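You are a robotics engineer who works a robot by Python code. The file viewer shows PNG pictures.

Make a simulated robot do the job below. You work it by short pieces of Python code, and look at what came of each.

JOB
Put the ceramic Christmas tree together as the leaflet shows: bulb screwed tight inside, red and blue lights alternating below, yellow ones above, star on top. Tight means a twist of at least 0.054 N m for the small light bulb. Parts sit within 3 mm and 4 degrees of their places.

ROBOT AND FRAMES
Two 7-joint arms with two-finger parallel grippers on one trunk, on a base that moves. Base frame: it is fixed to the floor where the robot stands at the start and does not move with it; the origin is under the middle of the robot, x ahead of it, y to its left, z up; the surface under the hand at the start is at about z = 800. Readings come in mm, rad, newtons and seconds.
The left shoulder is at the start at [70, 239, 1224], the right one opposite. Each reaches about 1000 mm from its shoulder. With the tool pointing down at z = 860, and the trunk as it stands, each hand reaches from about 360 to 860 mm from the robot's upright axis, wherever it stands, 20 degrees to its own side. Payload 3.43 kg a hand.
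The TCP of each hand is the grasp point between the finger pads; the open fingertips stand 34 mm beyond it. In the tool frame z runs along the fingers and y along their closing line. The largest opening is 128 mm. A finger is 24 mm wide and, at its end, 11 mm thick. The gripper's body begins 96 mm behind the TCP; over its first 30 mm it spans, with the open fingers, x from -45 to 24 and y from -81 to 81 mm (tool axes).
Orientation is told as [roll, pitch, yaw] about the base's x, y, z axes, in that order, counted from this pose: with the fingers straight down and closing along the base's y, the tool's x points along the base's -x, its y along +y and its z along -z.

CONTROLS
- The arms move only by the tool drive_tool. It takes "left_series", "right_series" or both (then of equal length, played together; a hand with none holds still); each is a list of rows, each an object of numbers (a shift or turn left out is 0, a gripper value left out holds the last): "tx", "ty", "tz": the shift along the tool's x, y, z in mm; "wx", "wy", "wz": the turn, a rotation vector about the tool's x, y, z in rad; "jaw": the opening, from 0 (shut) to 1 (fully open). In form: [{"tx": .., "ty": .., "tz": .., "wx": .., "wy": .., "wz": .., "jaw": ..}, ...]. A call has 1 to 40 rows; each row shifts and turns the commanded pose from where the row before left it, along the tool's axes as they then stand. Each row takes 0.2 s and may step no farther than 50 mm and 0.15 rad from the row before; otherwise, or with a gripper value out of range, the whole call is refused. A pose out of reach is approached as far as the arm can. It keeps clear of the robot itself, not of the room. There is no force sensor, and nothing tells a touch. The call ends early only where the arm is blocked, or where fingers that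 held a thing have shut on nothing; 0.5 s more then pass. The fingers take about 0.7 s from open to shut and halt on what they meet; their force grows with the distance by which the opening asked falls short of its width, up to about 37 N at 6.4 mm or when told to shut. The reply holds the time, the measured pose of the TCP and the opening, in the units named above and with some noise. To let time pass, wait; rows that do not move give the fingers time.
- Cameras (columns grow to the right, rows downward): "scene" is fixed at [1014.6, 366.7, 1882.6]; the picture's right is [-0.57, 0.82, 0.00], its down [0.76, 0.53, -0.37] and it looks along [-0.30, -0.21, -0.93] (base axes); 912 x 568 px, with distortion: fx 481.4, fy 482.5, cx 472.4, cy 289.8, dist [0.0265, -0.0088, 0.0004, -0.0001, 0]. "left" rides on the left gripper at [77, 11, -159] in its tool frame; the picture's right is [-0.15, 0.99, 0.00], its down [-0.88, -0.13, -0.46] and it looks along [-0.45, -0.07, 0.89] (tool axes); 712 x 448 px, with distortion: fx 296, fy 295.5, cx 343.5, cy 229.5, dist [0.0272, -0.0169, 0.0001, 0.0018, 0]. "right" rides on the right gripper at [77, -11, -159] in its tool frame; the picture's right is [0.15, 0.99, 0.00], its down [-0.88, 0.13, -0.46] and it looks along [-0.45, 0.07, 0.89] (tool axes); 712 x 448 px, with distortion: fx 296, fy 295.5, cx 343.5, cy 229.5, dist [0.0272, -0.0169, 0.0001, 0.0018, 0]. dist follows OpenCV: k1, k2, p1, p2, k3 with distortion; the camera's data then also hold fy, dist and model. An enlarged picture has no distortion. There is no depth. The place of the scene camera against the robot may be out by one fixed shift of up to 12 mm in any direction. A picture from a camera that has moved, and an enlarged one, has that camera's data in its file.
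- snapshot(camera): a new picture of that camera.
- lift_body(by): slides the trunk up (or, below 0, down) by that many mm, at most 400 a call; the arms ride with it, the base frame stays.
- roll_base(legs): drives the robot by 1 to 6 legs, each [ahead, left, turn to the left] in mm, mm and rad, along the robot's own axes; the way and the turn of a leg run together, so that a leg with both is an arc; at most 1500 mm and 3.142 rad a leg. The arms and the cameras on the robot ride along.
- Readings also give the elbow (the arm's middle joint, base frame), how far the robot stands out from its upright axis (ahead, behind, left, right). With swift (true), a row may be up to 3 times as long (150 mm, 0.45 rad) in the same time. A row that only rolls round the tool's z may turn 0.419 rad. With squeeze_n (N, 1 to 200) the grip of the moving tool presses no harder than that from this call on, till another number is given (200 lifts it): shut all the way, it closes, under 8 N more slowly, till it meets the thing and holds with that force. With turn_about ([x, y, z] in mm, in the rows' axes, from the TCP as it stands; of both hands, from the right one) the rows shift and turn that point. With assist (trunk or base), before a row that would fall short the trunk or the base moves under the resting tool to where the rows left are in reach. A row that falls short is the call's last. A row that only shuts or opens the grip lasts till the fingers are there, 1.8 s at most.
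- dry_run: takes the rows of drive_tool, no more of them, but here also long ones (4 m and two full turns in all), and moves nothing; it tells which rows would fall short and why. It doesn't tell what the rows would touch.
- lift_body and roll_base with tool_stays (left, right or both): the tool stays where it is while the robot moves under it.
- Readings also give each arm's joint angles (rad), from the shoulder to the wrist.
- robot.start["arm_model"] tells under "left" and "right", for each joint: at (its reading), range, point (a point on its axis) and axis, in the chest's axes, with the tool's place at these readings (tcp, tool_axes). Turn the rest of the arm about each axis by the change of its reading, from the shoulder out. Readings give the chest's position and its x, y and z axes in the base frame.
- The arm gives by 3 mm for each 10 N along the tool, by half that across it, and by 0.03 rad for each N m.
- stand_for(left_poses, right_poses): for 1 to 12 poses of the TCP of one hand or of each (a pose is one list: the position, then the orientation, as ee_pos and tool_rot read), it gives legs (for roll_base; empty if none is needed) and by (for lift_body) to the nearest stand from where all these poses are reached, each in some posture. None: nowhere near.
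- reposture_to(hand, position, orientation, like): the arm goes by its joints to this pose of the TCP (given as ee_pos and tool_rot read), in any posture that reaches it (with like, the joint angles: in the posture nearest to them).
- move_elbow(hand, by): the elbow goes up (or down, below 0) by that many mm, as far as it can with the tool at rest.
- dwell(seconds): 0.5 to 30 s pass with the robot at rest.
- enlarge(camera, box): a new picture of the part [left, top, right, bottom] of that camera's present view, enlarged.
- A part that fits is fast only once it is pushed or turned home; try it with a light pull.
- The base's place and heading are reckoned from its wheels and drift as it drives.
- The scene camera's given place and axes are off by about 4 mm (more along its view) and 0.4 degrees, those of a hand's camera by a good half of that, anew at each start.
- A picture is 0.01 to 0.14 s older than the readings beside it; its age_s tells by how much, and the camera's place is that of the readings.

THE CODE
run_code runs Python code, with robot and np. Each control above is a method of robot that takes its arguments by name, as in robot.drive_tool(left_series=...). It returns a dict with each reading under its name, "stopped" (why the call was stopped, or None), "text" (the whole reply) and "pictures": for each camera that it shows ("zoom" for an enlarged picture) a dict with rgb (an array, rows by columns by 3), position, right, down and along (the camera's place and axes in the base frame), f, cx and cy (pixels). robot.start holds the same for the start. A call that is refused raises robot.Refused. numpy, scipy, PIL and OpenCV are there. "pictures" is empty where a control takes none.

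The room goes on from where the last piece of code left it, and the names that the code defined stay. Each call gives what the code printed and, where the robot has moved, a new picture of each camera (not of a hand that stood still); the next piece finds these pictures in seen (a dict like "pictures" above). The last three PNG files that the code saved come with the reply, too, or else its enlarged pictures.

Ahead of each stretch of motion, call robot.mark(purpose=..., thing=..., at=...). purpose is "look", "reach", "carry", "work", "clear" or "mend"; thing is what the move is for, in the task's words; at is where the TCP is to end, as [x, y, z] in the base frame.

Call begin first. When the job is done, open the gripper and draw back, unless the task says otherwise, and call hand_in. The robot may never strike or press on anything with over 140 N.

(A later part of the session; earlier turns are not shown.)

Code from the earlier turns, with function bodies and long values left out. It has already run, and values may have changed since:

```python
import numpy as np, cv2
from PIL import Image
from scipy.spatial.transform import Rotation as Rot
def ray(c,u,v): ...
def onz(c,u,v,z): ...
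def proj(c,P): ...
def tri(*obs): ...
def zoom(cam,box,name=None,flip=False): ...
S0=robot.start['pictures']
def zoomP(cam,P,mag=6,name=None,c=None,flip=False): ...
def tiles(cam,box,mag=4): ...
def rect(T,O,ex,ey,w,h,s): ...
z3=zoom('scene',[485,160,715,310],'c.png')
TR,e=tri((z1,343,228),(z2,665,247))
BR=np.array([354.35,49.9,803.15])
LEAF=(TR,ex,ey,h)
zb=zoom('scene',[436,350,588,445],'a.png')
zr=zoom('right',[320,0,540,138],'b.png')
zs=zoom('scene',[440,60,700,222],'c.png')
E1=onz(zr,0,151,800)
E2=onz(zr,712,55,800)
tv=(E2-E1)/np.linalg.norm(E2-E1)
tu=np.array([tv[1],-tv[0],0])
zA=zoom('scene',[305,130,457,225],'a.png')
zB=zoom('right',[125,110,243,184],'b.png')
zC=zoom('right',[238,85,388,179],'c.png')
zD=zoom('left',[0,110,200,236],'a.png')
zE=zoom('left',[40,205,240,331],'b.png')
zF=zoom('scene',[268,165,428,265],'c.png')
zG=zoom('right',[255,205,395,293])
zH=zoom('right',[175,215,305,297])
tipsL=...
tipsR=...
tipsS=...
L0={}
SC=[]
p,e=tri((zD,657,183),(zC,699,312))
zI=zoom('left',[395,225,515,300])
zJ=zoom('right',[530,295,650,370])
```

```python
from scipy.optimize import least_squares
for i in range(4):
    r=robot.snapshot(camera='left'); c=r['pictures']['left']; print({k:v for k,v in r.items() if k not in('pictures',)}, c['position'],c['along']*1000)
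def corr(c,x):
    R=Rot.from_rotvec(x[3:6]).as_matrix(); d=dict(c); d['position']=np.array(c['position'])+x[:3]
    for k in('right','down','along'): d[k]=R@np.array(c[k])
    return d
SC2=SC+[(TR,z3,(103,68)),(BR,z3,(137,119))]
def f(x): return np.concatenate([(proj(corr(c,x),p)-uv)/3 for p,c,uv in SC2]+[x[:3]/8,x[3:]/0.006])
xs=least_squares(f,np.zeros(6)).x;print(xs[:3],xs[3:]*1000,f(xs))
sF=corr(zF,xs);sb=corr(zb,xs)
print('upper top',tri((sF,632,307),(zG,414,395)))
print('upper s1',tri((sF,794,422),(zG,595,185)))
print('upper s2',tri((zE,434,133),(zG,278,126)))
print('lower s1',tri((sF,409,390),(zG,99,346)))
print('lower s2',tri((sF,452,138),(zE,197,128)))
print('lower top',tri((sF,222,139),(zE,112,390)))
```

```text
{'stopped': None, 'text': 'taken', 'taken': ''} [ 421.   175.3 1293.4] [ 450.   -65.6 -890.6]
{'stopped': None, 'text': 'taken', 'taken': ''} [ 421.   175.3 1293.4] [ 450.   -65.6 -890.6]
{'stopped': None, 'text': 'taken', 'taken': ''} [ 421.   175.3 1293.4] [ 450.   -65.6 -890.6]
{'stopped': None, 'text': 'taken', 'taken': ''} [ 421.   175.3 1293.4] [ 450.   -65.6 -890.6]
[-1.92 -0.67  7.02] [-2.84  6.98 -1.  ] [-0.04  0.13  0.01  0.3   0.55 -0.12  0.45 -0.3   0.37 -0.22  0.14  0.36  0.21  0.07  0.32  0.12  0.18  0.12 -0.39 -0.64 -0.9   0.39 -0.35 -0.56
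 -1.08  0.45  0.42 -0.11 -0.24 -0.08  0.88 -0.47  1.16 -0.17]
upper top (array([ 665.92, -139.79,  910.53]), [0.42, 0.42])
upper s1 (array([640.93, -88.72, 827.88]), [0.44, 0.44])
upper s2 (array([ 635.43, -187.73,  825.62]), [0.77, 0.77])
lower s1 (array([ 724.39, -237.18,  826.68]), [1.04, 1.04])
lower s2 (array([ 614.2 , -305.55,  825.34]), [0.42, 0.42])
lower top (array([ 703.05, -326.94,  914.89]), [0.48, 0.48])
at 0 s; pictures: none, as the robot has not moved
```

```python
def circ(P):
    P=np.array(P)[:,:2];A=np.c_[2*P,np.ones(len(P))];s=np.linalg.lstsq(A,(P**2).sum(1),rcond=None)[0];return s[:2],np.sqrt(s[2]+s[0]**2+s[1]**2)
LS=[onz(sF,*p,826) for p in [(409,390),(452,138),(167,126),(115,377)]];print(LS,circ(LS),[np.degrees(np.arctan2(*(p[:2]-circ(LS)[0])[::-1])) for p in LS])
US=[onz(sF,794,422,827),onz(sF,578,498,827),np.array([635.4,-187.7,827])];print(US,circ(US),[np.degrees(np.arctan2(*(p[:2]-circ(US)[0])[::-1])) for p in US])
print('neck top',circ([onz(sF,*p,915) for p in [(165,143),(278,135),(222,90),(220,189)]]),'inner',circ([onz(sF,*p,915) for p in [(176,143),(267,135),(224,100),(220,179)]]))
print('upper stem',circ([onz(zG,*p,910.5) for p in [(368,395),(459,395),(414,358),(414,432)]]),circ([onz(zG,*p,910.5) for p in [(394,395),(433,395),(414,379),(414,411)]]))
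print('socket',circ([onz(zG,*p,827) for p in [(248,126),(309,126),(278,98),(278,154)]]),circ([onz(zG,*p,827) for p in [(262,126),(294,126),(278,112),(278,141)]]))
print('base out',circ([onz(sb,*p,805) for p in [(425,82),(670,260),(492,518),(241,325)]]))
for zz in (820,830,840,850,860):
  print(zz,circ([onz(sb,*p,zz) for p in [(272,288),(460,98),(460,480),(648,288)]]),circ([onz(sb,*p,zz) for p in [(345,282),(463,161),(463,401),(582,282)]]),circ([onz(sb,*p,zz) for p in [(432,270),(467,235),(467,305),(502,270)]]),circ([onz(sb,*p,zz) for p in [(445,270),(467,248),(467,292),(489,270)]]))
print('light dia',np.linalg.norm(onz(zC,576,88,825)-onz(zC,627,88,825)),'bulb',np.linalg.norm(onz(zB,160,273,830)-onz(zB,185,384,830)))
AM=robot.start['arm_model']
R0=np.diag([-1.,1,-1])
def Rof(rpy): return Rot.from_euler('xyz',rpy).as_matrix()@R0
def rpyof(R): return Rot.from_matrix(R@R0.T).as_euler('xyz')
def fk(h,q):
    m=AM[h];R=np.eye(3);t=np.zeros(3);pts=[]
    for i in range(7):
        p=np.array(m['point'][i]);pts.append(R@p+t)
        Ri=Rot.from_rotvec(np.array(m['axis'][i])*(q[i]-m['at'][i])).as_matrix()
        t=t+R@(p-Ri@p);R=R@Ri
    return R@np.array(m['tcp'])+t,R@np.array(m['tool_axes']).T,pts
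def ik(h,P,R,stand,q0=None):
    x,y,th,zc=stand;Rc=Rot.from_euler('z',th).as_matrix();c=np.array([x,y,zc])+Rc@[4,0,0]
    m=AM[h];lo,hi=np.array(m['range']).T;q0=np.array(m['at'] if q0 is None else q0)
    def f(q):
        p,Rt,_=fk(h,q);return np.r_[Rc@p+c-P,300*Rot.from_matrix(Rc@Rt@R.T).as_rotvec(),0.5*(q-q0)]
    s=least_squares(f,np.clip(q0,lo+.01,hi-.01),bounds=(lo,hi));q=s.x
    return q,np.linalg.norm(s.fun[:6]),[Rc@p+c for p in fk(h,q)[2]]
tg={'bulb':([565,-410,855],-1.2),'lower':([703,-327,935],-0.8),'upper':([666,-140,930],-0.5),'B1':([446,-135,855],-1.2),'base':([805,333,900],0),'far':([890,360,900],0),'star':([805,333,1100],0)}
for st in [(0,0,-0.52,1227),(0,0,-0.7,1227),(0,0,-0.7,1300),(0,0,-0.87,1300)]:
    print(st)
    for k,(P,yw) in tg.items():
        q,e,pts=ik('left',np.array(P),Rof([0,0,yw]),st);print(' ',k,q,round(e,1),'elbow',pts[3].round(),round(np.linalg.norm(pts[5]-pts[1])))
```

```text
[array([ 723.97, -236.44,  826.  ]), array([ 614.21, -305.59,  826.  ]), array([ 683.65, -415.92,  826.  ]), array([ 792.79, -345.93,  826.  ])] (array([ 703.42, -326.1 ]), np.float64(91.76012991826256)) [np.float64(77.09012955256483), np.float64(167.05801845807417), np.float64(-102.41426397102796), np.float64(-12.514522295521829)]
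[array([640.39, -88.71, 827.  ]), array([ 722.58, -142.04,  827.  ]), array([ 635.4, -187.7,  827. ])] (array([ 665.76, -139.61]), np.float64(56.871460493981424)) [np.float64(116.49533495633213), np.float64(-2.4485241782523124), np.float64(-122.26892739414)]
neck top (array([ 702.93, -327.54]), np.float64(23.866149974890376)) inner (array([ 703.01, -327.46]), np.float64(19.09787632757698))
upper stem (array([ 666.4 , -140.25]), np.float64(12.083032195457392)) (array([ 666.27, -140.27]), np.float64(5.202013888238712))
socket (array([ 635.65, -187.58]), np.float64(9.392387931464757)) (array([ 635.77, -187.72]), np.float64(4.896815383012821))
base out (array([815.25, 338.14]), np.float64(80.60863354714076))
820 (array([814.37, 337.56]), np.float64(68.98748779925104)) (array([812.07, 337.59]), np.float64(43.46920290428161)) (array([808.48, 336.82]), np.float64(12.783557989001082)) (array([808.51, 336.84]), np.float64(8.03530630441042))
830 (array([816.22, 337.82]), np.float64(68.34251884483986)) (array([813.94, 337.86]), np.float64(43.06280621932349)) (array([810.39, 337.09]), np.float64(12.664043591666541)) (array([810.42, 337.11]), np.float64(7.960183651445697))
840 (array([818.08, 338.09]), np.float64(67.69754989043071)) (array([815.82, 338.12]), np.float64(42.656409534338806)) (array([812.3 , 337.36]), np.float64(12.54452919426811)) (array([812.33, 337.38]), np.float64(7.885060998478996))
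850 (array([819.93, 338.36]), np.float64(67.05258093601863)) (array([817.69, 338.39]), np.float64(42.250012849380006)) (array([814.21, 337.64]), np.float64(12.425014796974349)) (array([814.24, 337.66]), np.float64(7.809938345454361))
860 (array([821.78, 338.62]), np.float64(66.40761198160193)) (array([819.57, 338.66]), np.float64(41.84361616439689)) (array([816.12, 337.91]), np.float64(12.305500399567174)) (array([816.14, 337.93]), np.float64(7.734815692518732))
light dia 13.64539783373722 bulb 25.428697825684957
(0, 0, -0.52, 1227)
  bulb [ 1.33 -0.05 -1.5   0.94 -1.81  1.49 -2.83] 0.0 elbow [ 513.  -78. 1125.] 712
  lower [ 1.44  0.12 -1.42  0.83 -1.76  1.58 -2.72] 0.0 elbow [ 558.  -21. 1172.] 727
  upper [ 1.3   0.62 -1.31  1.6  -1.78  1.68 -2.18] 0.0 elbow [ 599.  190. 1137.] 582
  B1 [ 1.16  0.56 -1.47  2.15 -1.93  1.65 -2.27] 0.0 elbow [ 582.  174. 1075.] 429
  base [ 1.16  1.31 -1.27  1.29 -1.64  1.45 -2.65] 0.0 elbow [ 495.  461. 1178.] 652
  far [ 1.28  1.07 -1.27  0.71 -1.69  1.49 -3.  ] 0.0 elbow [ 554.  375. 1166.] 740
  star [ 1.51  1.29 -1.16  1.27 -1.7   1.91 -2.66] 0.0 elbow [ 507.  451. 1228.] 656
(0, 0, -0.7, 1227)
  bulb [ 1.3   0.24 -1.46  1.21 -1.83  1.52 -2.68] 0.0 elbow [ 565.  -73. 1116.] 668
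  lower [ 1.39  0.43 -1.37  1.13 -1.77  1.62 -2.56] 0.0 elbow [ 608.   -3. 1160.] 682
  upper [ 1.24  0.88 -1.25  1.77 -1.76  1.67 -2.1 ] 0.0 elbow [ 624.  194. 1139.] 540
  B1 [ 1.1   0.77 -1.43  2.28 -1.95  1.64 -2.17] 0.0 elbow [ 611.  160. 1079.] 387
  base [ 1.19  1.6  -1.46  1.38 -1.51  1.32 -2.67] 0.0 elbow [ 500.  453. 1219.] 635
  far [ 1.14  1.37 -1.27  0.86 -1.55  1.42 -2.97] 0.0 elbow [ 556.  386. 1185.] 723
  star [ 1.47  1.58 -1.15  1.36 -1.64  1.88 -2.67] 0.0 elbow [ 504.  449. 1234.] 639
(0, 0, -0.7, 1300)
  bulb [ 1.22  0.2  -1.51  1.11 -1.87  1.41 -2.72] 0.0 elbow [ 549.  -78. 1154.] 687
  lower [ 1.31  0.41 -1.4   1.08 -1.81  1.51 -2.59] 0.0 elbow [ 599.   -6. 1198.] 692
  upper [ 1.15  0.87 -1.31  1.72 -1.84  1.55 -2.12] 0.0 elbow [ 618.  194. 1183.] 553
  B1 [ 1.02  0.76 -1.53  2.19 -2.09  1.52 -2.21] 0.0 elbow [ 600.  164. 1124.] 418
  base [ 1.05  1.53 -1.5   1.31 -1.47  1.14 -2.69] 0.0 elbow [ 515.  437. 1275.] 649
  far [ 0.88  1.3  -1.08  0.78 -1.57  1.32 -3.  ] 2.2 elbow [ 560.  370. 1218.] 733
  star [ 1.37  1.62 -1.28  1.4  -1.58  1.67 -2.66] 0.0 elbow [ 493.  459. 1304.] 630
(0, 0, -0.87, 1300)
  bulb [ 1.18  0.46 -1.47  1.32 -1.89  1.42 -2.6 ] 0.0 elbow [ 589.  -78. 1151.] 647
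  lower [ 1.25  0.68 -1.35  1.29 -1.81  1.52 -2.49] 0.0 elbow [ 633.    3. 1195.] 652
  upper [ 1.09  1.12 -1.3   1.85 -1.81  1.47 -2.06] 0.0 elbow [ 637.  194. 1206.] 518
  B1 [ 0.95  0.96 -1.5   2.3  -2.13  1.47 -2.12] 0.0 elbow [ 625.  147. 1141.] 382
  base [ 1.25  1.76 -1.83  1.34 -1.36  1.03 -2.75] 0.0 elbow [ 523.  414. 1304.] 643
  far [-0.29  1.4   0.09  0.86 -1.57  1.31 -3.  ] 5.5 elbow [ 558.  365. 1222.] 723
  star [ 1.48  1.87 -1.41  1.43 -1.56  1.65 -2.71] 0.0 elbow [ 487.  444. 1310.] 623
at 0 s; pictures: none, as the robot has not moved
```

```python
st=robot.start
for h in('left','right'):
    P=np.array(st[h+'_ee_pos']);R=Rof(st[h+'_tool_rot']);c=S0[h]
    print(h,R.T@(c['position']-P),[(R.T@c[k]*1000).round() for k in('right','down','along')])
def mark_pts(z,pts,name=None,col=(0,255,255),r=4):
    im=np.ascontiguousarray(z['rgb']).copy()
    for u,v in np.atleast_2d(proj(z,np.array(pts))):
        cv2.drawMarker(im,(int(round(u)),int(round(v))),col,cv2.MARKER_CROSS,2*r+1,1)
    if name: Image.fromarray(im).save(name)
    return im
P=np.array(st['left_ee_pos']);R=Rof(st['left_tool_rot'])
FZ=[]
for s,n in((-1,'a.png'),(1,'b.png')):
    z=zoomP('left',P+R@[0,s*64,25],6,c=S0['left']);FZ.append(z)
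    pts=[P+R@[x,s*64,zz] for x in(-12,12) for zz in(34,0)];print(proj(z,pts));mark_pts(z,pts,n)
zoom('scene',[340,50,500,150],'c.png')
```

```text
left [  74.87   12.33 -160.23] [array([-146.,  989.,   -2.]), array([-881., -131., -456.]), array([-451.,  -65.,  890.])]
right [  78.09  -13.   -160.21] [array([144., 990.,  -0.]), array([-881.,  128., -456.]), array([-452.,   66.,  890.])]
[[403.94 282.03]
 [320.75 426.6 ]
 [346.68  99.19]
 [248.52 221.2 ]]
[[336.06 294.58]
 [428.53 422.13]
 [334.18  95.54]
 [432.28 195.38]]
at 0 s; pictures: a.png, b.png, c.png
```

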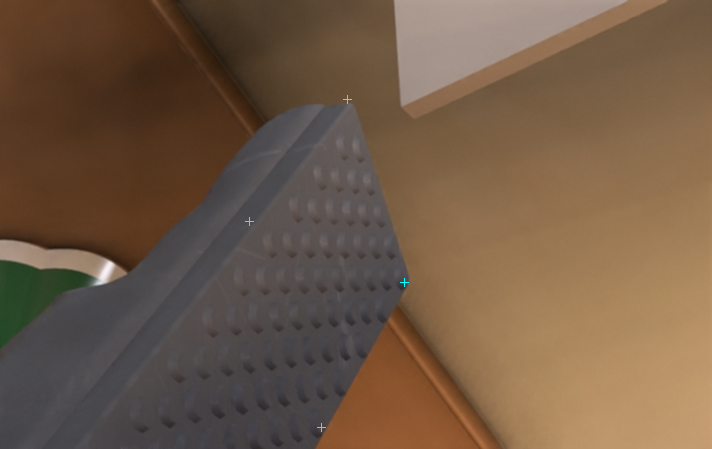

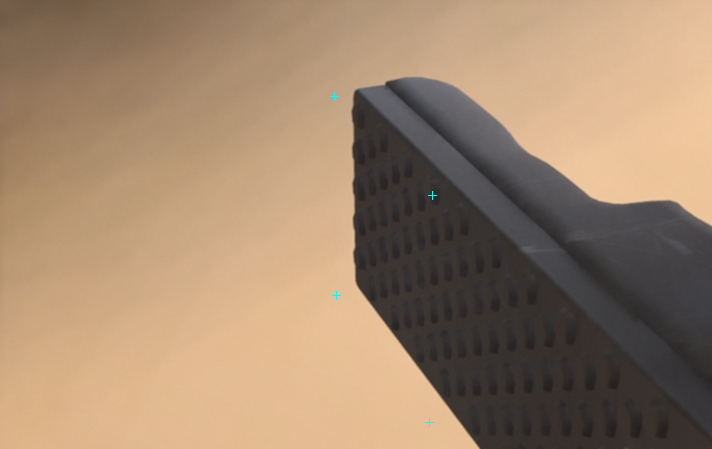

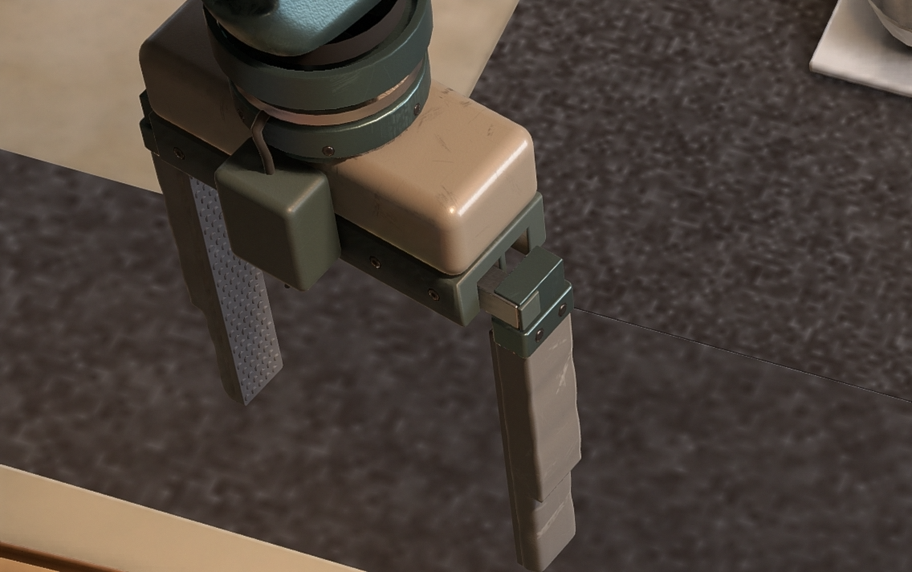

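```python
LOG=[]
def show(r,hs=('left',)):
    LOG.append({k:v for k,v in r.items() if k!='pictures'})
    global last; last=r
    print('t',r.get('time'),'stopped',r['stopped'])
    for h in hs:
        print(h,r[h+'_ee_pos'],r[h+'_tool_rot'],'open',r[h+'_opening'],'q',r[h+'_joint angles'],'elbow',r[h+'_elbow'])
robot.mark(purpose='reach',thing='bulb',at=[565,-410,960])
r=robot.lift_body(by=80);show(r,('left','right'))
r=robot.roll_base(legs=[[0,0,-0.7]]);show(r,('left','right'));print(r['text'])
```

```text
t 1.6 stopped None
left [495.8, 163.9, 1211.9] [0.0, 0.003, -0.001] open 128.1 q [1.531, 0.623, -1.086, 2.08, -1.363, 1.988, -1.649] elbow [435.9, 466.7, 1307.9]
right [499.9, -152.6, 1152.0] [-0.001, 0.003, 0.002] open 127.8 q [1.531, 0.646, -1.269, 2.11, -1.456, 1.824, -1.669] elbow [428.9, -473.1, 1297.3]
t 4.1 stopped None
left [484.1, -196.5, 1212.6] [0.001, 0.002, -0.704] open 128.1 q [1.532, 0.623, -1.086, 2.08, -1.363, 1.988, -1.648] elbow [634.3, 70.3, 1302.6]
right [283.7, -439.6, 1153.0] [0.0, 0.002, -0.702] open 127.8 q [1.531, 0.646, -1.269, 2.112, -1.454, 1.824, -1.667] elbow [22.8, -638.8, 1296.8]
time: 4.1
left_ee_pos: [484.1, -196.5, 1212.6]
left_tool_rot: [0.001, 0.002, -0.704]
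left_opening: 128.1
left_joint angles: [1.532, 0.623, -1.086, 2.08, -1.363, 1.988, -1.648]
left_elbow: [634.3, 70.3, 1302.6]
right_ee_pos: [283.7, -439.6, 1153.0]
right_tool_rot: [0.0, 0.002, -0.702]
right_opening: 127.8
right_joint angles: [1.531, 0.646, -1.269, 2.112, -1.454, 1.824, -1.667]
right_elbow: [22.8, -638.8, 1296.8]
trunk travel left (down, up): [-784.0, 156.0]
robot x, y, heading: [-2.2, 1.2, -0.699]
stands out: [545.0, 299.0, 548.0, 549.0]
chest position: [5.3, -3.1, 1307.4]
chest axes: [[0.7622, -0.6474, -0.0042], [0.6474, 0.7622, -0.0005], [0.0035, -0.0024, 1.0]]
at 4 s; pictures: scene, right, left
```

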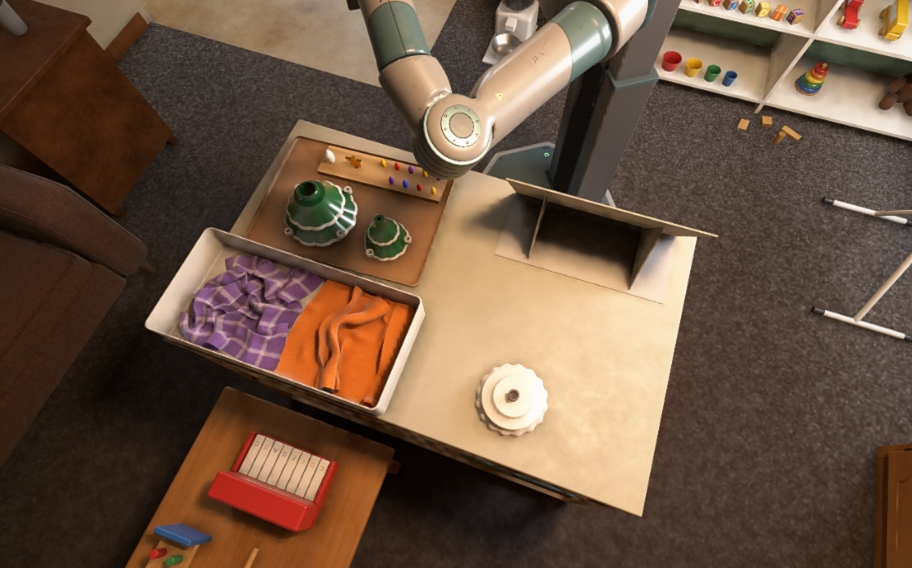

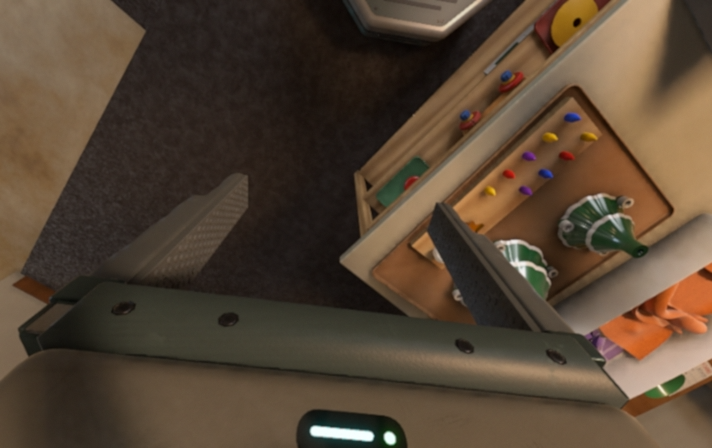

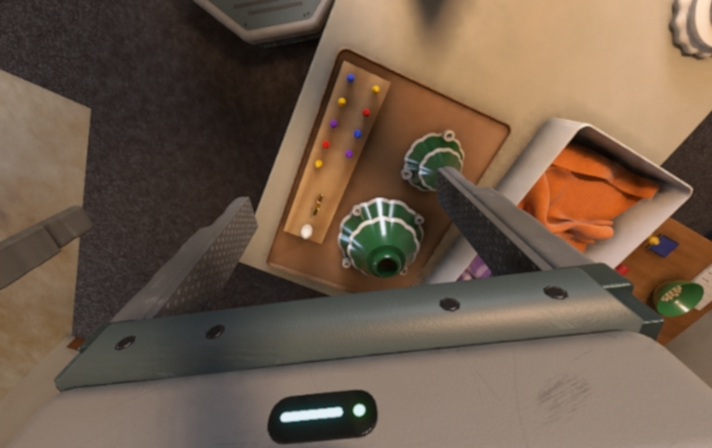

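```python
V1={k:dict(v) for k,v in seen.items()};st1=last
for h in('left','right'):
    P=np.array(last[h+'_ee_pos']);R=Rof(last[h+'_tool_rot']);c=V1[h]
    print(h,R.T@(c['position']-P),[(R.T@c[k]*1000).round() for k in('right','down','along')])
Z1={}
for h in('left','right'):
    for k,p in L0.items(): Z1[h,k]=zoomP(h,p-[0,0,12],6,c=V1[h])
    for i,p in enumerate(LS): Z1[h,'LS%d'%i]=zoomP(h,p,6,c=V1[h])
    for i,p in enumerate(US): Z1[h,'US%d'%i]=zoomP(h,p,6,c=V1[h])
    Z1[h,'Ltop']=zoomP(h,np.array([703,-327,880]),4.5,c=V1[h]);Z1[h,'Utop']=zoomP(h,np.array([666,-140,880]),6,c=V1[h])
Z1['left','base']=zoomP('left',np.array([815,338,830]),6,c=V1['left'])
pts=list(L0.values())+LS+US+[np.array([703,-327,915]),np.array([666,-140,910.5])]
def grid(ims,n=2,name='a.png'):
    ims=[i['rgb'] if isinstance(i,dict) else i for i in ims]
    H=max(i.shape[0] for i in ims);W=max(i.shape[1] for i in ims)
    ims=[np.pad(i,((0,H-i.shape[0]),(0,W-i.shape[1]),(0,0))) for i in ims]
    while len(ims)%n: ims.append(np.zeros_like(ims[0]))
    Image.fromarray(np.vstack([np.hstack(ims[i:i+n]) for i in range(0,len(ims),n)])).save(name)
grid([mark_pts(Z1[k],pts) for k in [('left','P1'),('left','bulb'),('right','P1'),('right','bulb')]])
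grid([mark_pts(Z1[k],pts) for k in [('left','Ltop'),('left','Utop'),('right','Ltop'),('right','Utop')]],name='b.png')
```

```text
left [  75.16   13.36 -160.04] [array([-147.,  989.,    1.]), array([-881., -130., -455.]), array([-450.,  -67.,  890.])]
right [  76.9   -13.82 -159.85] [array([144., 989.,   1.]), array([-881.,  129., -455.]), array([-450.,   65.,  890.])]
at 4 s; pictures: a.png, b.png
```

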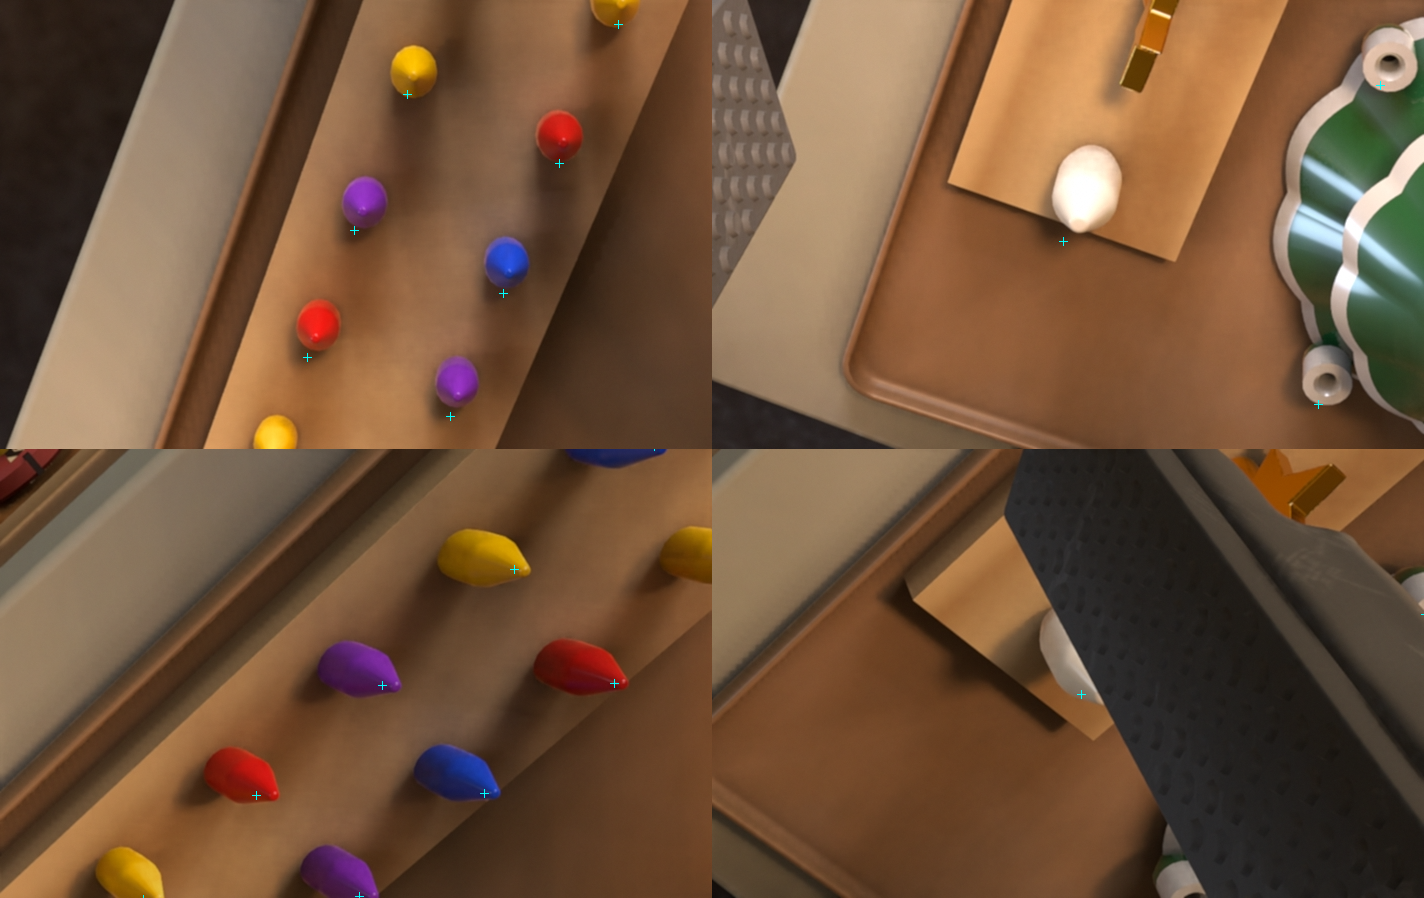

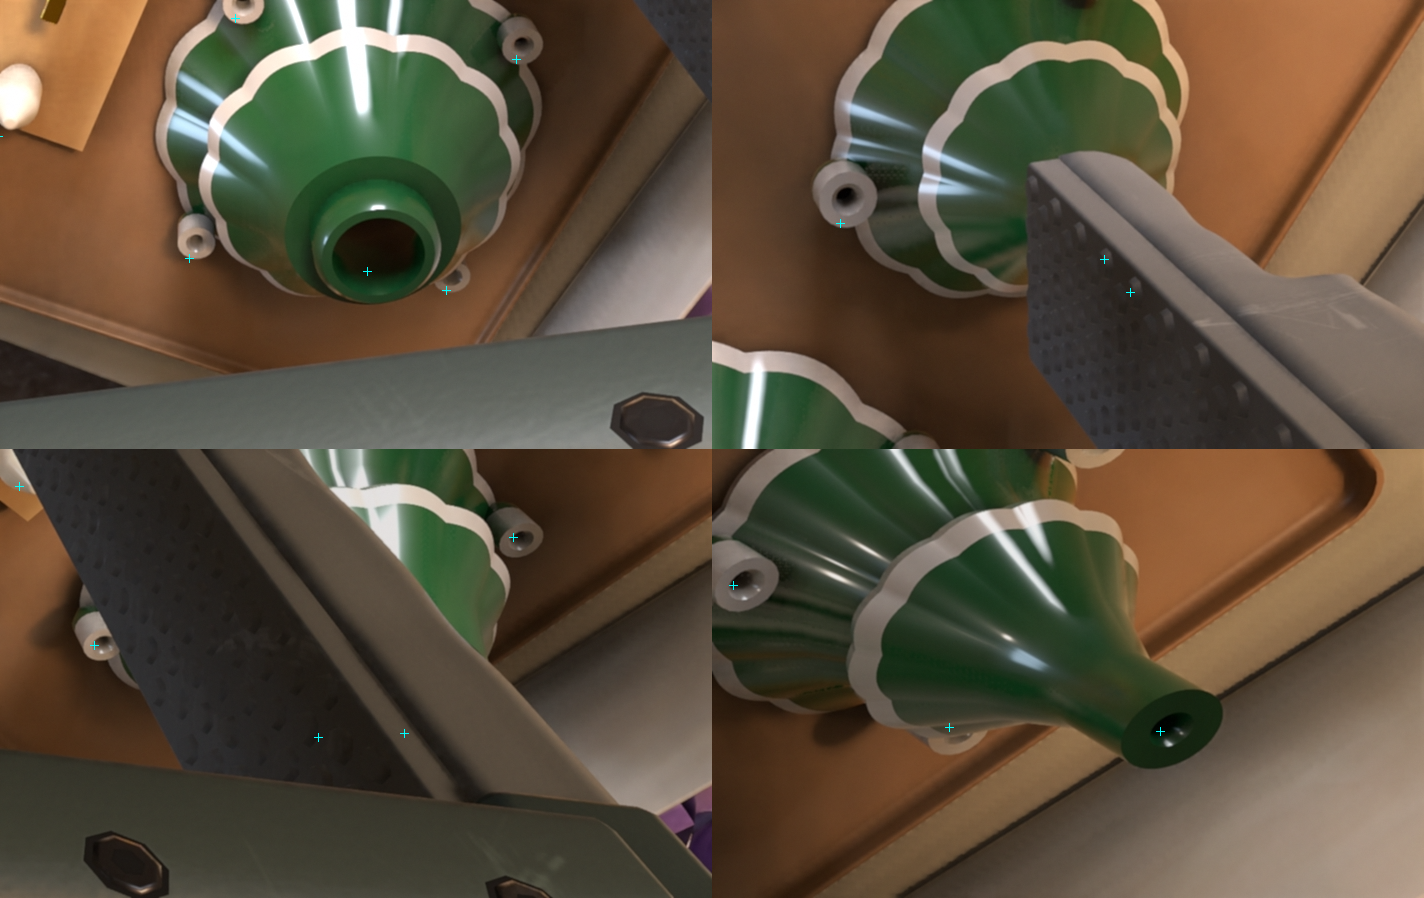

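```python
from scipy.spatial.transform import Slerp
def unit(v): v=np.array(v,float);return v/np.linalg.norm(v)
MNT={}
for h in('left','right'):
    ps=[];Rs=[]
    for s,V in((st,S0),(st1,V1)):
        P=np.array(s[h+'_ee_pos']);R=Rof(s[h+'_tool_rot']);c=V[h]
        ps.append(R.T@(c['position']-P));Rs.append(R.T@np.array([c['right'],c['down'],c['along']]).T)
    MNT[h]=(np.mean(ps,0),Rot.from_matrix(Rs).mean().as_matrix())
def camat(h,P,R):
    c=dict(V1[h]);c['position']=P+R@MNT[h][0];c['right'],c['down'],c['along']=(R@MNT[h][1]).T;return c
CMD={h:[np.array(last[h+'_ee_pos']),np.array(last[h+'_tool_rot']),1.0] for h in('left','right')}
def plan(h,wps,rpy=None,jaw=None,blend=40,v=46,w=0.14,acc=16,vend=None,vstart=None,rot=(0,1),jr=(0,0.7),n=None):
    """poses along rounded way points; orientation (rpy, unwrapped) changes over the share rot of the way"""
    P0,r0,j0=CMD[h];W=[P0]+[np.array(p,float) for p in wps];r1=r0 if rpy is None else np.array(rpy,float)
    pts=[W[0]]
    for i in range(1,len(W)-1):
        a=W[i-1]-W[i];b=W[i+1]-W[i];la=np.linalg.norm(a);lb=np.linalg.norm(b);bl=blend[i-1] if np.ndim(blend) else blend
        A=W[i]+a/la*min(bl,la*(0.9 if i==1 else .5));B=W[i]+b/lb*min(bl,lb*(0.9 if i==len(W)-2 else .5))
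        pts+=[(1-t)**2*A+2*t*(1-t)*W[i]+t*t*B for t in np.linspace(0,1,25)]
    pts=np.array(pts+[W[-1]]);s=np.r_[0,np.cumsum(np.linalg.norm(np.diff(pts,axis=0),axis=1)+1e-9)];L=s[-1]
    u=np.linspace(0,1,2001);Pu=np.stack([np.interp(u*L,s,pts[:,i]) for i in range(3)],1)
    g=np.clip((u-rot[0])/(rot[1]-rot[0]),0,1);ru=r0+g[:,None]*(r1-r0)
    Ru=Rot.from_euler('xyz',ru);da=(Ru[1:]*Ru[:-1].inv()).magnitude();ds=L/2000
    dm=np.maximum(np.maximum(ds,da*v/w),1e-6);m=np.r_[0,np.cumsum(dm)];mm=(m[1:]+m[:-1])/2
    sp=np.minimum(v,np.sqrt(2*acc*np.minimum(mm,m[-1]-mm)))
    if vend: sp=np.minimum(sp,np.sqrt(vend[1]**2+2*acc*np.maximum(0,m[-1]-mm-vend[0])))
    if vstart: sp=np.minimum(sp,np.sqrt(vstart[1]**2+2*acc*np.maximum(0,mm-vstart[0])))
    t=np.r_[0,np.cumsum(dm/sp)];N=max(int(np.ceil(t[-1])),n or 1)
    uu=np.interp(np.arange(1,N+1)/N*t[-1],t,u);out=[]
    for k,x in enumerate(uu):
        j=None if jaw is None else j0+(jaw/128-j0)*np.clip((x-jr[0])/(jr[1]-jr[0]),0,1)
        out.append((np.array([np.interp(x,u,Pu[:,i]) for i in range(3)]),np.array([np.interp(x,u,ru[:,i]) for i in range(3)]),j))
    return out
def rows_of(h,poses):
    P,r,j0=CMD[h];R=Rof(r);rows=[]
    for p,rr,j in poses:
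        R2=Rof(rr);t=R.T@(p-P);w=Rot.from_matrix(R.T@R2).as_rotvec()
        d={k:round(float(x),6) for k,x in zip(('tx','ty','tz','wx','wy','wz'),np.r_[t,w]) if abs(x)>1e-6}
        if j is not None: d['jaw']=float(np.clip(j,0,1))
        if not d: d={'tx':0.0}
        rows.append(d);P=p;R=R2
    return rows
def run(left=None,right=None,**kw):
    S={h:p for h,p in(('left',left),('right',right)) if p};N=len(next(iter(S.values())))
    for i in range(0,N,40):
        r=robot.drive_tool(**{h+'_series':rows_of(h,p[i:i+40]) for h,p in S.items()},**kw)
        for h,p in S.items():
            e=p[i:i+40];js=[x[2] for x in e if x[2] is not None]
            CMD[h]=[e[-1][0].copy(),e[-1][1].copy(),js[-1] if js else CMD[h][2]]
        show(r,tuple(S))
        for h in S: print('  cmd',CMD[h][0],CMD[h][1],'diff',np.array(r[h+'_ee_pos'])-CMD[h][0])
        LOG[-1]['cmd']={h:[np.copy(x) for x in CMD[h]] for h in CMD}
        LOG[-1]['cam']={h:{k:v for k,v in c.items() if k!='rgb'} for h,c in r['pictures'].items()}
        if r['stopped']: print(r['text']);raise RuntimeError('stopped')
    return r
rp=[0,-1.25,0.95];Rp=Rof(rp);Pp=np.array([150,-480,965])-Rp@MNT['right'][0];print(Pp)
c=camat('right',Pp,Rp)
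TRc,ex,ey,hh=LEAF
kp=[TRc-ex*a+ey*b for a in(0,140,280,420) for b in(0,150,300)]+[[815,338,z] for z in range(800,1101,50)]+[p-[0,0,28] for p in L0.values()]+[[703,-327,805],[703,-327,915]]
mark_pts(c,kp,'a.png')
pl=plan('left',[[566,-405,925]],[0,0,1.895],jaw=48,rot=(0,0.95))
pr=plan('right',[Pp],rp,n=len(pl));print(len(pl),len(pr))
r=robot.dry_run(left_series=rows_of('left',pl),right_series=rows_of('right',pr));print(r['text'])
q=np.array(last['right_joint angles'])
for p,rr,_ in pr[::3]+pr[-1:]:
    q,e,pts=ik('right',p,Rof(rr),(0,0,-0.7,1307),q);print(q,round(e,1),pts[3].round(),pts[5].round())
```

```text
[ 241.64 -328.79  988.08]
22 22
right hand would fall short: row 9, 10, 11, 12, 13, 14, 15, 16 (row 9: joint 4 at its end (1 is at the shoulder); short by 7.0 mm and 0.052 rad; another posture of the arm reaches the last pose; with assist the robot looks for a place from which the rows are in reach)
[ 1.53  0.65 -1.27  2.1  -1.47  1.82 -1.69] 0.0 [  24. -638. 1299.] [ 282. -437. 1388.]
[ 1.49  0.67 -1.28  2.25 -1.61  1.77 -1.79] 0.0 [  14. -641. 1287.] [ 247. -409. 1366.]
[ 1.41  0.74 -1.3   2.44 -1.85  1.64 -1.97] 0.0 [ -17. -647. 1260.] [ 192. -389. 1327.]
[ 1.7   0.86 -1.82  2.51 -2.1   1.09 -2.09] 13.2 [ -68. -655. 1336.] [ 153. -405. 1281.]
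[ 1.74  0.97 -2.12  2.51 -2.43  0.66 -2.23] 15.3 [-116. -656. 1333.] [ 115. -435. 1221.]
[ 1.61  1.05 -2.18  2.45 -2.62  0.3  -2.44] 0.0 [-153. -654. 1296.] [  88. -459. 1161.]
[ 1.58  0.99 -2.32  2.25 -2.77 -0.18 -2.52] 0.0 [-130. -656. 1285.] [  99. -497. 1094.]
[ 1.53  0.94 -2.34  2.15 -2.82 -0.38 -2.54] 0.0 [-110. -656. 1272.] [ 111. -511. 1062.]
[ 1.53  0.94 -2.34  2.15 -2.82 -0.38 -2.54] 0.0 [-110. -656. 1272.] [ 111. -511. 1062.]
at 4 s; pictures: scene, a.png
```

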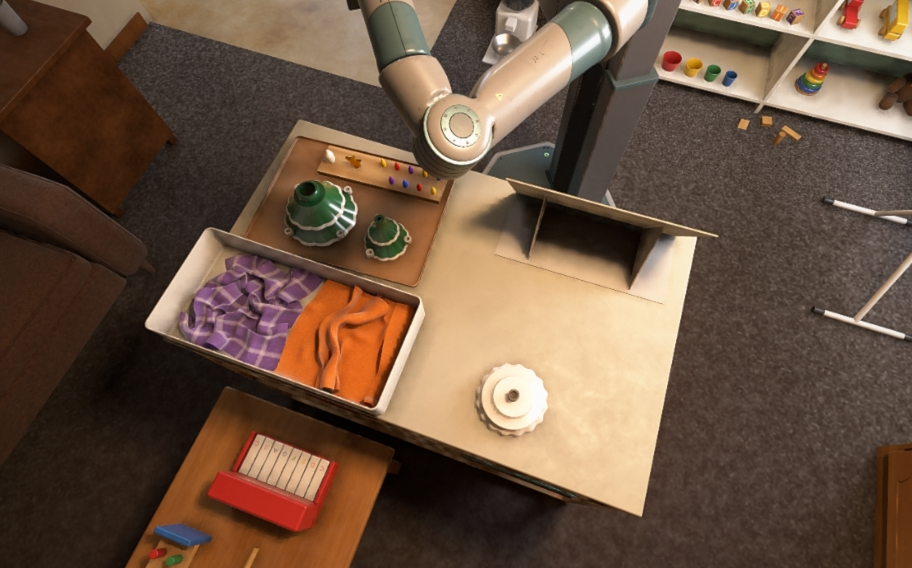

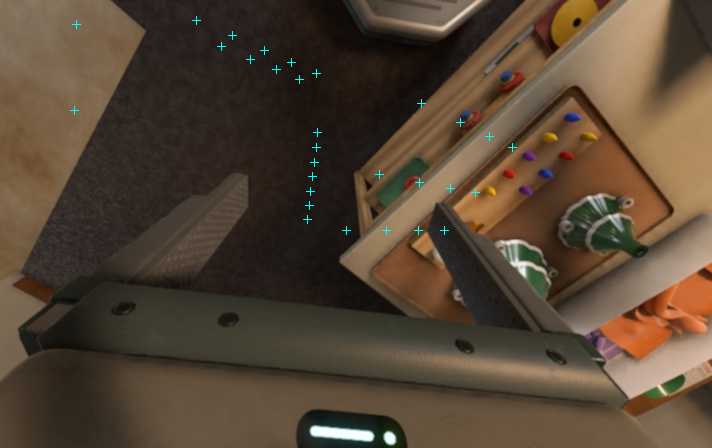

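```python
rp=[0,-1.12,1.03];Rp=Rof(rp);Pp=np.array([160,-470,965])-Rp@MNT['right'][0];print(Pp)
c=camat('right',Pp,Rp);mark_pts(c,kp+[[545,-352,815]],'a.png')
pr=plan('right',[[290,-440,1030],Pp],rp,n=len(pl),blend=200);print(len(pl),len(pr))
r=robot.dry_run(left_series=rows_of('left',pl),right_series=rows_of('right',pr));print(r['text'])
q=np.array(last['right_joint angles'])
for p,rr,_ in pr[::3]:
    q,e,pts=ik('right',p,Rof(rr),(0,0,-0.7,1307),q);print(q,round(e,1),pts[3].round(),pts[5].round())
def hull(P,r):
    R=Rof(r);return np.array([P+R@[x,y,z] for x,y,z in [(0,75,34),(0,-75,34),(0,80,-30),(0,-80,-30),(24,85,-96),(24,-85,-96),(-45,85,-96),(-45,-85,-96),(105,40,-150),(105,-40,-150),(0,0,-236)]])
print([round(np.linalg.norm(hull(*a[:2])[:,None]-hull(*b[:2])[None],axis=2).min()) for a,b in zip(pl,pr)])
```

```text
[ 240.04 -310.66  965.03]
22 22
every row is in reach
[ 1.53  0.65 -1.27  2.1  -1.47  1.82 -1.7 ] 0.0 [  24. -638. 1299.] [ 282. -438. 1387.]
[ 1.48  0.68 -1.29  2.2  -1.63  1.75 -1.86] 0.0 [  10. -642. 1281.] [ 257. -424. 1356.]
[ 1.38  0.76 -1.33  2.35 -1.87  1.59 -2.09] 0.0 [ -28. -647. 1249.] [ 212. -415. 1307.]
[ 1.25  0.88 -1.36  2.45 -2.08  1.34 -2.36] 0.0 [ -83. -648. 1216.] [ 166. -421. 1254.]
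[ 1.12  1.   -1.41  2.45 -2.18  0.99 -2.68] 0.0 [-141. -641. 1195.] [ 130. -439. 1200.]
[ 1.33  1.05 -1.85  2.38 -2.12  0.47 -3.  ] 0.0 [-154. -649. 1239.] [ 114. -464. 1145.]
[ 1.7   0.83 -2.51  2.24 -2.37 -0.17 -2.89] 0.0 [ -64. -655. 1319.] [ 120. -486. 1092.]
[ 1.69  0.76 -2.57  2.17 -2.5  -0.35 -2.84] 0.0 [ -35. -652. 1316.] [ 131. -493. 1068.]
[152, 147, 140, 132, 137, 142, 139, 150, 161, 168, 185, 210, 204, 201, 185, 165, 154, 155, 165, 173, 177, 179]
at 4 s; pictures: scene, a.png
```

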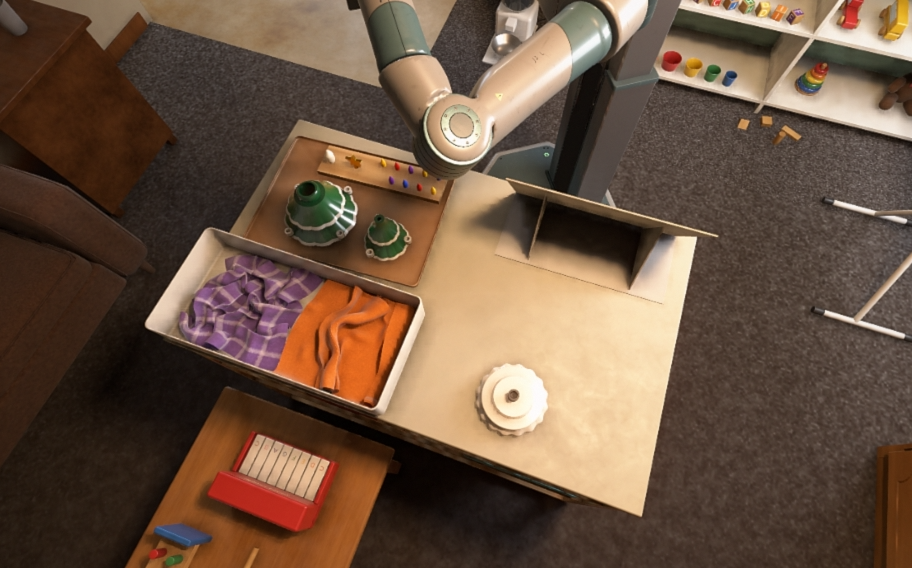

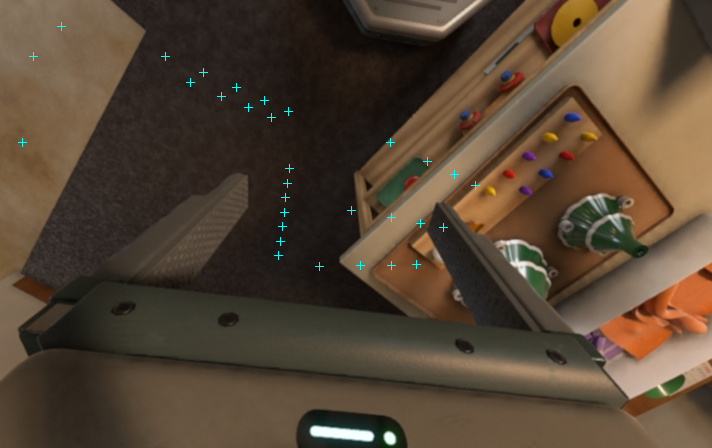

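```python
robot.mark(purpose='reach',thing='bulb',at=[566,-405,925])
r=run(left=pl,right=pr)
V2=r['pictures'];print(r['chest position'])
T=tiles('right',[305,130,495,285],6)
Image.fromarray(rect(T,TRc-ex*440-ey*10,ex,ey,460,hh+20,3)).save('a.png')
```

```text
t 10.0 stopped None
left [565.3, -404.7, 927.0] [-0.002, -0.004, 1.896] open 49.0 q [1.337, 0.265, -1.555, 1.251, -1.775, 1.457, 0.454] elbow [574.1, -68.9, 1206.5]
right [238.6, -308.9, 963.6] [-0.002, -1.124, 1.027] open 127.8 q [1.665, 0.775, -2.543, 2.182, -2.505, -0.316, -2.855] elbow [-43.5, -650.1, 1308.2]
  cmd [ 566. -405.  925.] [0.  0.  1.9] diff [-0.7  0.3  2. ]
  cmd [ 240.04 -310.66  965.03] [ 0.   -1.12  1.03] diff [-1.44  1.76 -1.43]
[3.9, -4.2, 1307.0]
at 10 s; pictures: scene, right, left, a.png
```

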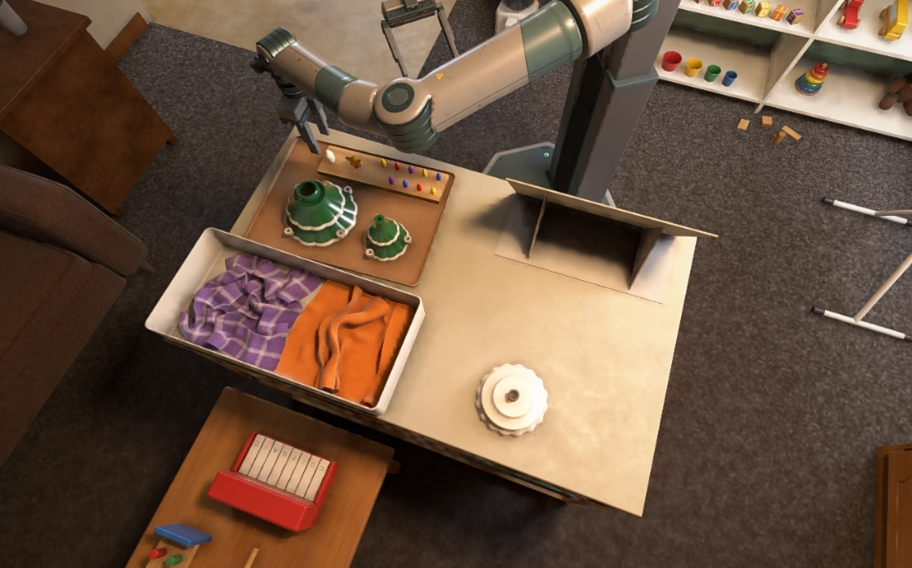

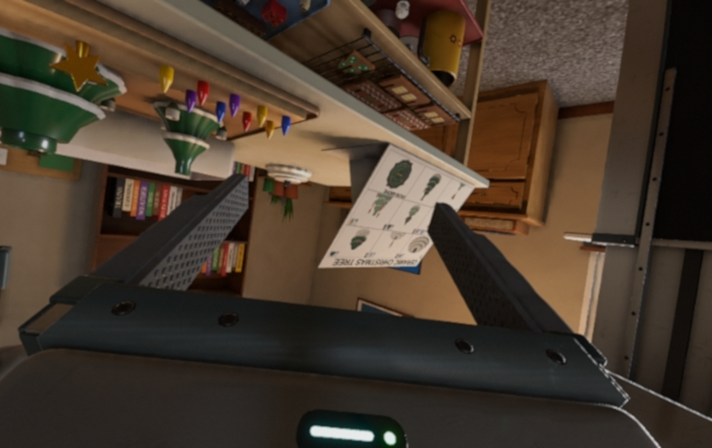

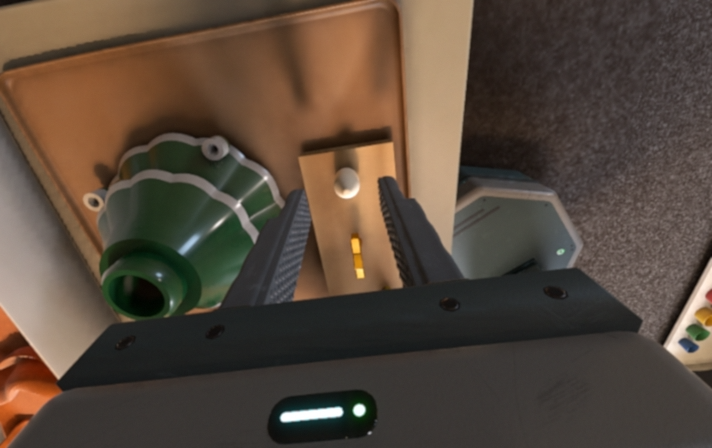

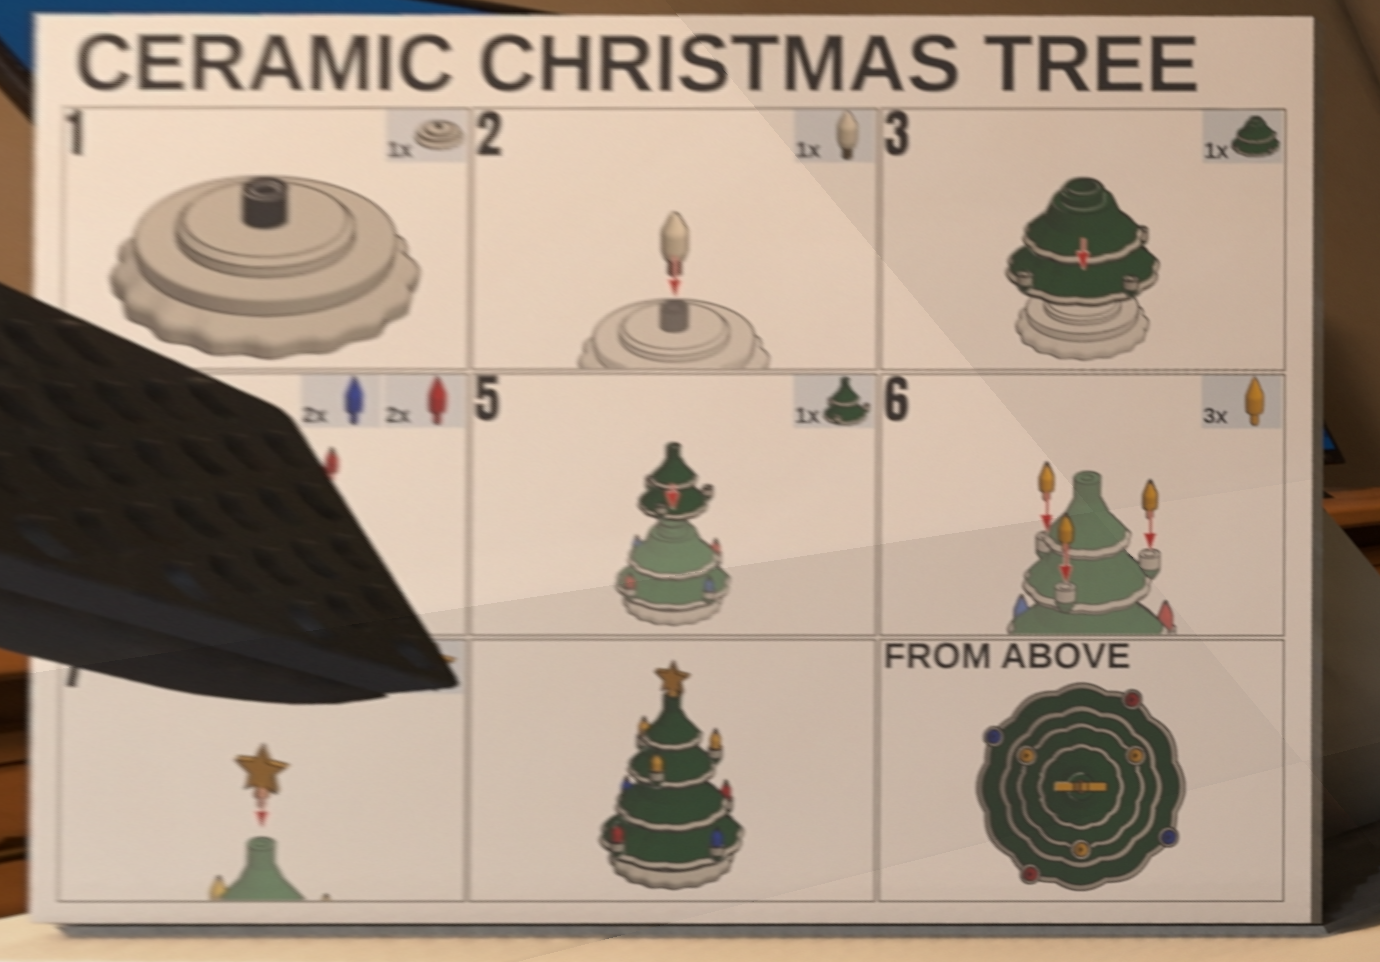

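```python
st2=last
for h in('left','right'):
    P=np.array(last[h+'_ee_pos']);R=Rof(last[h+'_tool_rot']);c=V2[h]
    print(h,R.T@(c['position']-P),[(R.T@c[k]*1000).round() for k in('right','down','along')])
def zat(cam,u,v,mag=6):
    W,H=(912,568) if cam=='scene' else (712,448);w=W/mag/2;h=H/mag/2
    u=np.clip(u,w,W-w);v=np.clip(v,h,H-h);return zoom(cam,[u-w,v-h,u+w,v+h])
Z2={'bulb':zat('left',345,175),'LS2':zat('left',215,148),'LS3':zat('left',95,201),'neck':zat('left',140,285)}
grid(list(Z2.values()))
ZR2={'star':zat('right',80,65),'l1':zat('right',195,92),'l2':zat('right',258,120),'base':zat('right',288,180),'up':zat('right',188,138,5),'low':zat('right',60,130)}
grid(list(ZR2.values()),name='b.png')
```

```text
Traceback (most recent call last):
  File "code17", line 4, in <module>
    P=np.array(last[h+'_ee_pos']);R=Rof(last[h+'_tool_rot']);c=V2[h]
                                                               ~~^^^
KeyError: 'left'
at 10 s; pictures: none, as the robot has not moved
```

```python
print(V2.keys(),seen.keys())
def snap(h): return robot.snapshot(camera=h)['pictures'][h]
V2={h:snap(h) for h in('left','right','scene')}
for h in('left','right'):
    P=np.array(last[h+'_ee_pos']);R=Rof(last[h+'_tool_rot']);c=V2[h]
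    print(h,R.T@(c['position']-P),[(R.T@c[k]*1000).round() for k in('right','down','along')])
def zat(cam,u,v,mag=6):
    W,H=(912,568) if cam=='scene' else (712,448);w=W/mag/2;h=H/mag/2
    u=np.clip(u,w,W-w);v=np.clip(v,h,H-h);return zoom(cam,[u-w,v-h,u+w,v+h])
Z2={'bulb':zat('left',345,175),'LS2':zat('left',215,148),'LS3':zat('left',95,201),'neck':zat('left',140,285)}
grid(list(Z2.values()))
ZR2={'star':zat('right',80,65),'l1':zat('right',195,92),'l2':zat('right',258,120),'base':zat('right',288,180),'up':zat('right',188,138,5),'low':zat('right',60,130)}
grid(list(ZR2.values()),name='b.png')
```

```text
dict_keys([]) dict_keys(['scene', 'right', 'left'])
left [  76.99   11.4  -158.33] [array([-148.,  989.,   -0.]), array([-881., -132., -454.]), array([-449.,  -67.,  891.])]
right [  76.94  -11.83 -161.03] [array([147., 989.,   1.]), array([-882.,  131., -453.]), array([-448.,   66.,  891.])]
at 10 s; pictures: a.png, b.png
```

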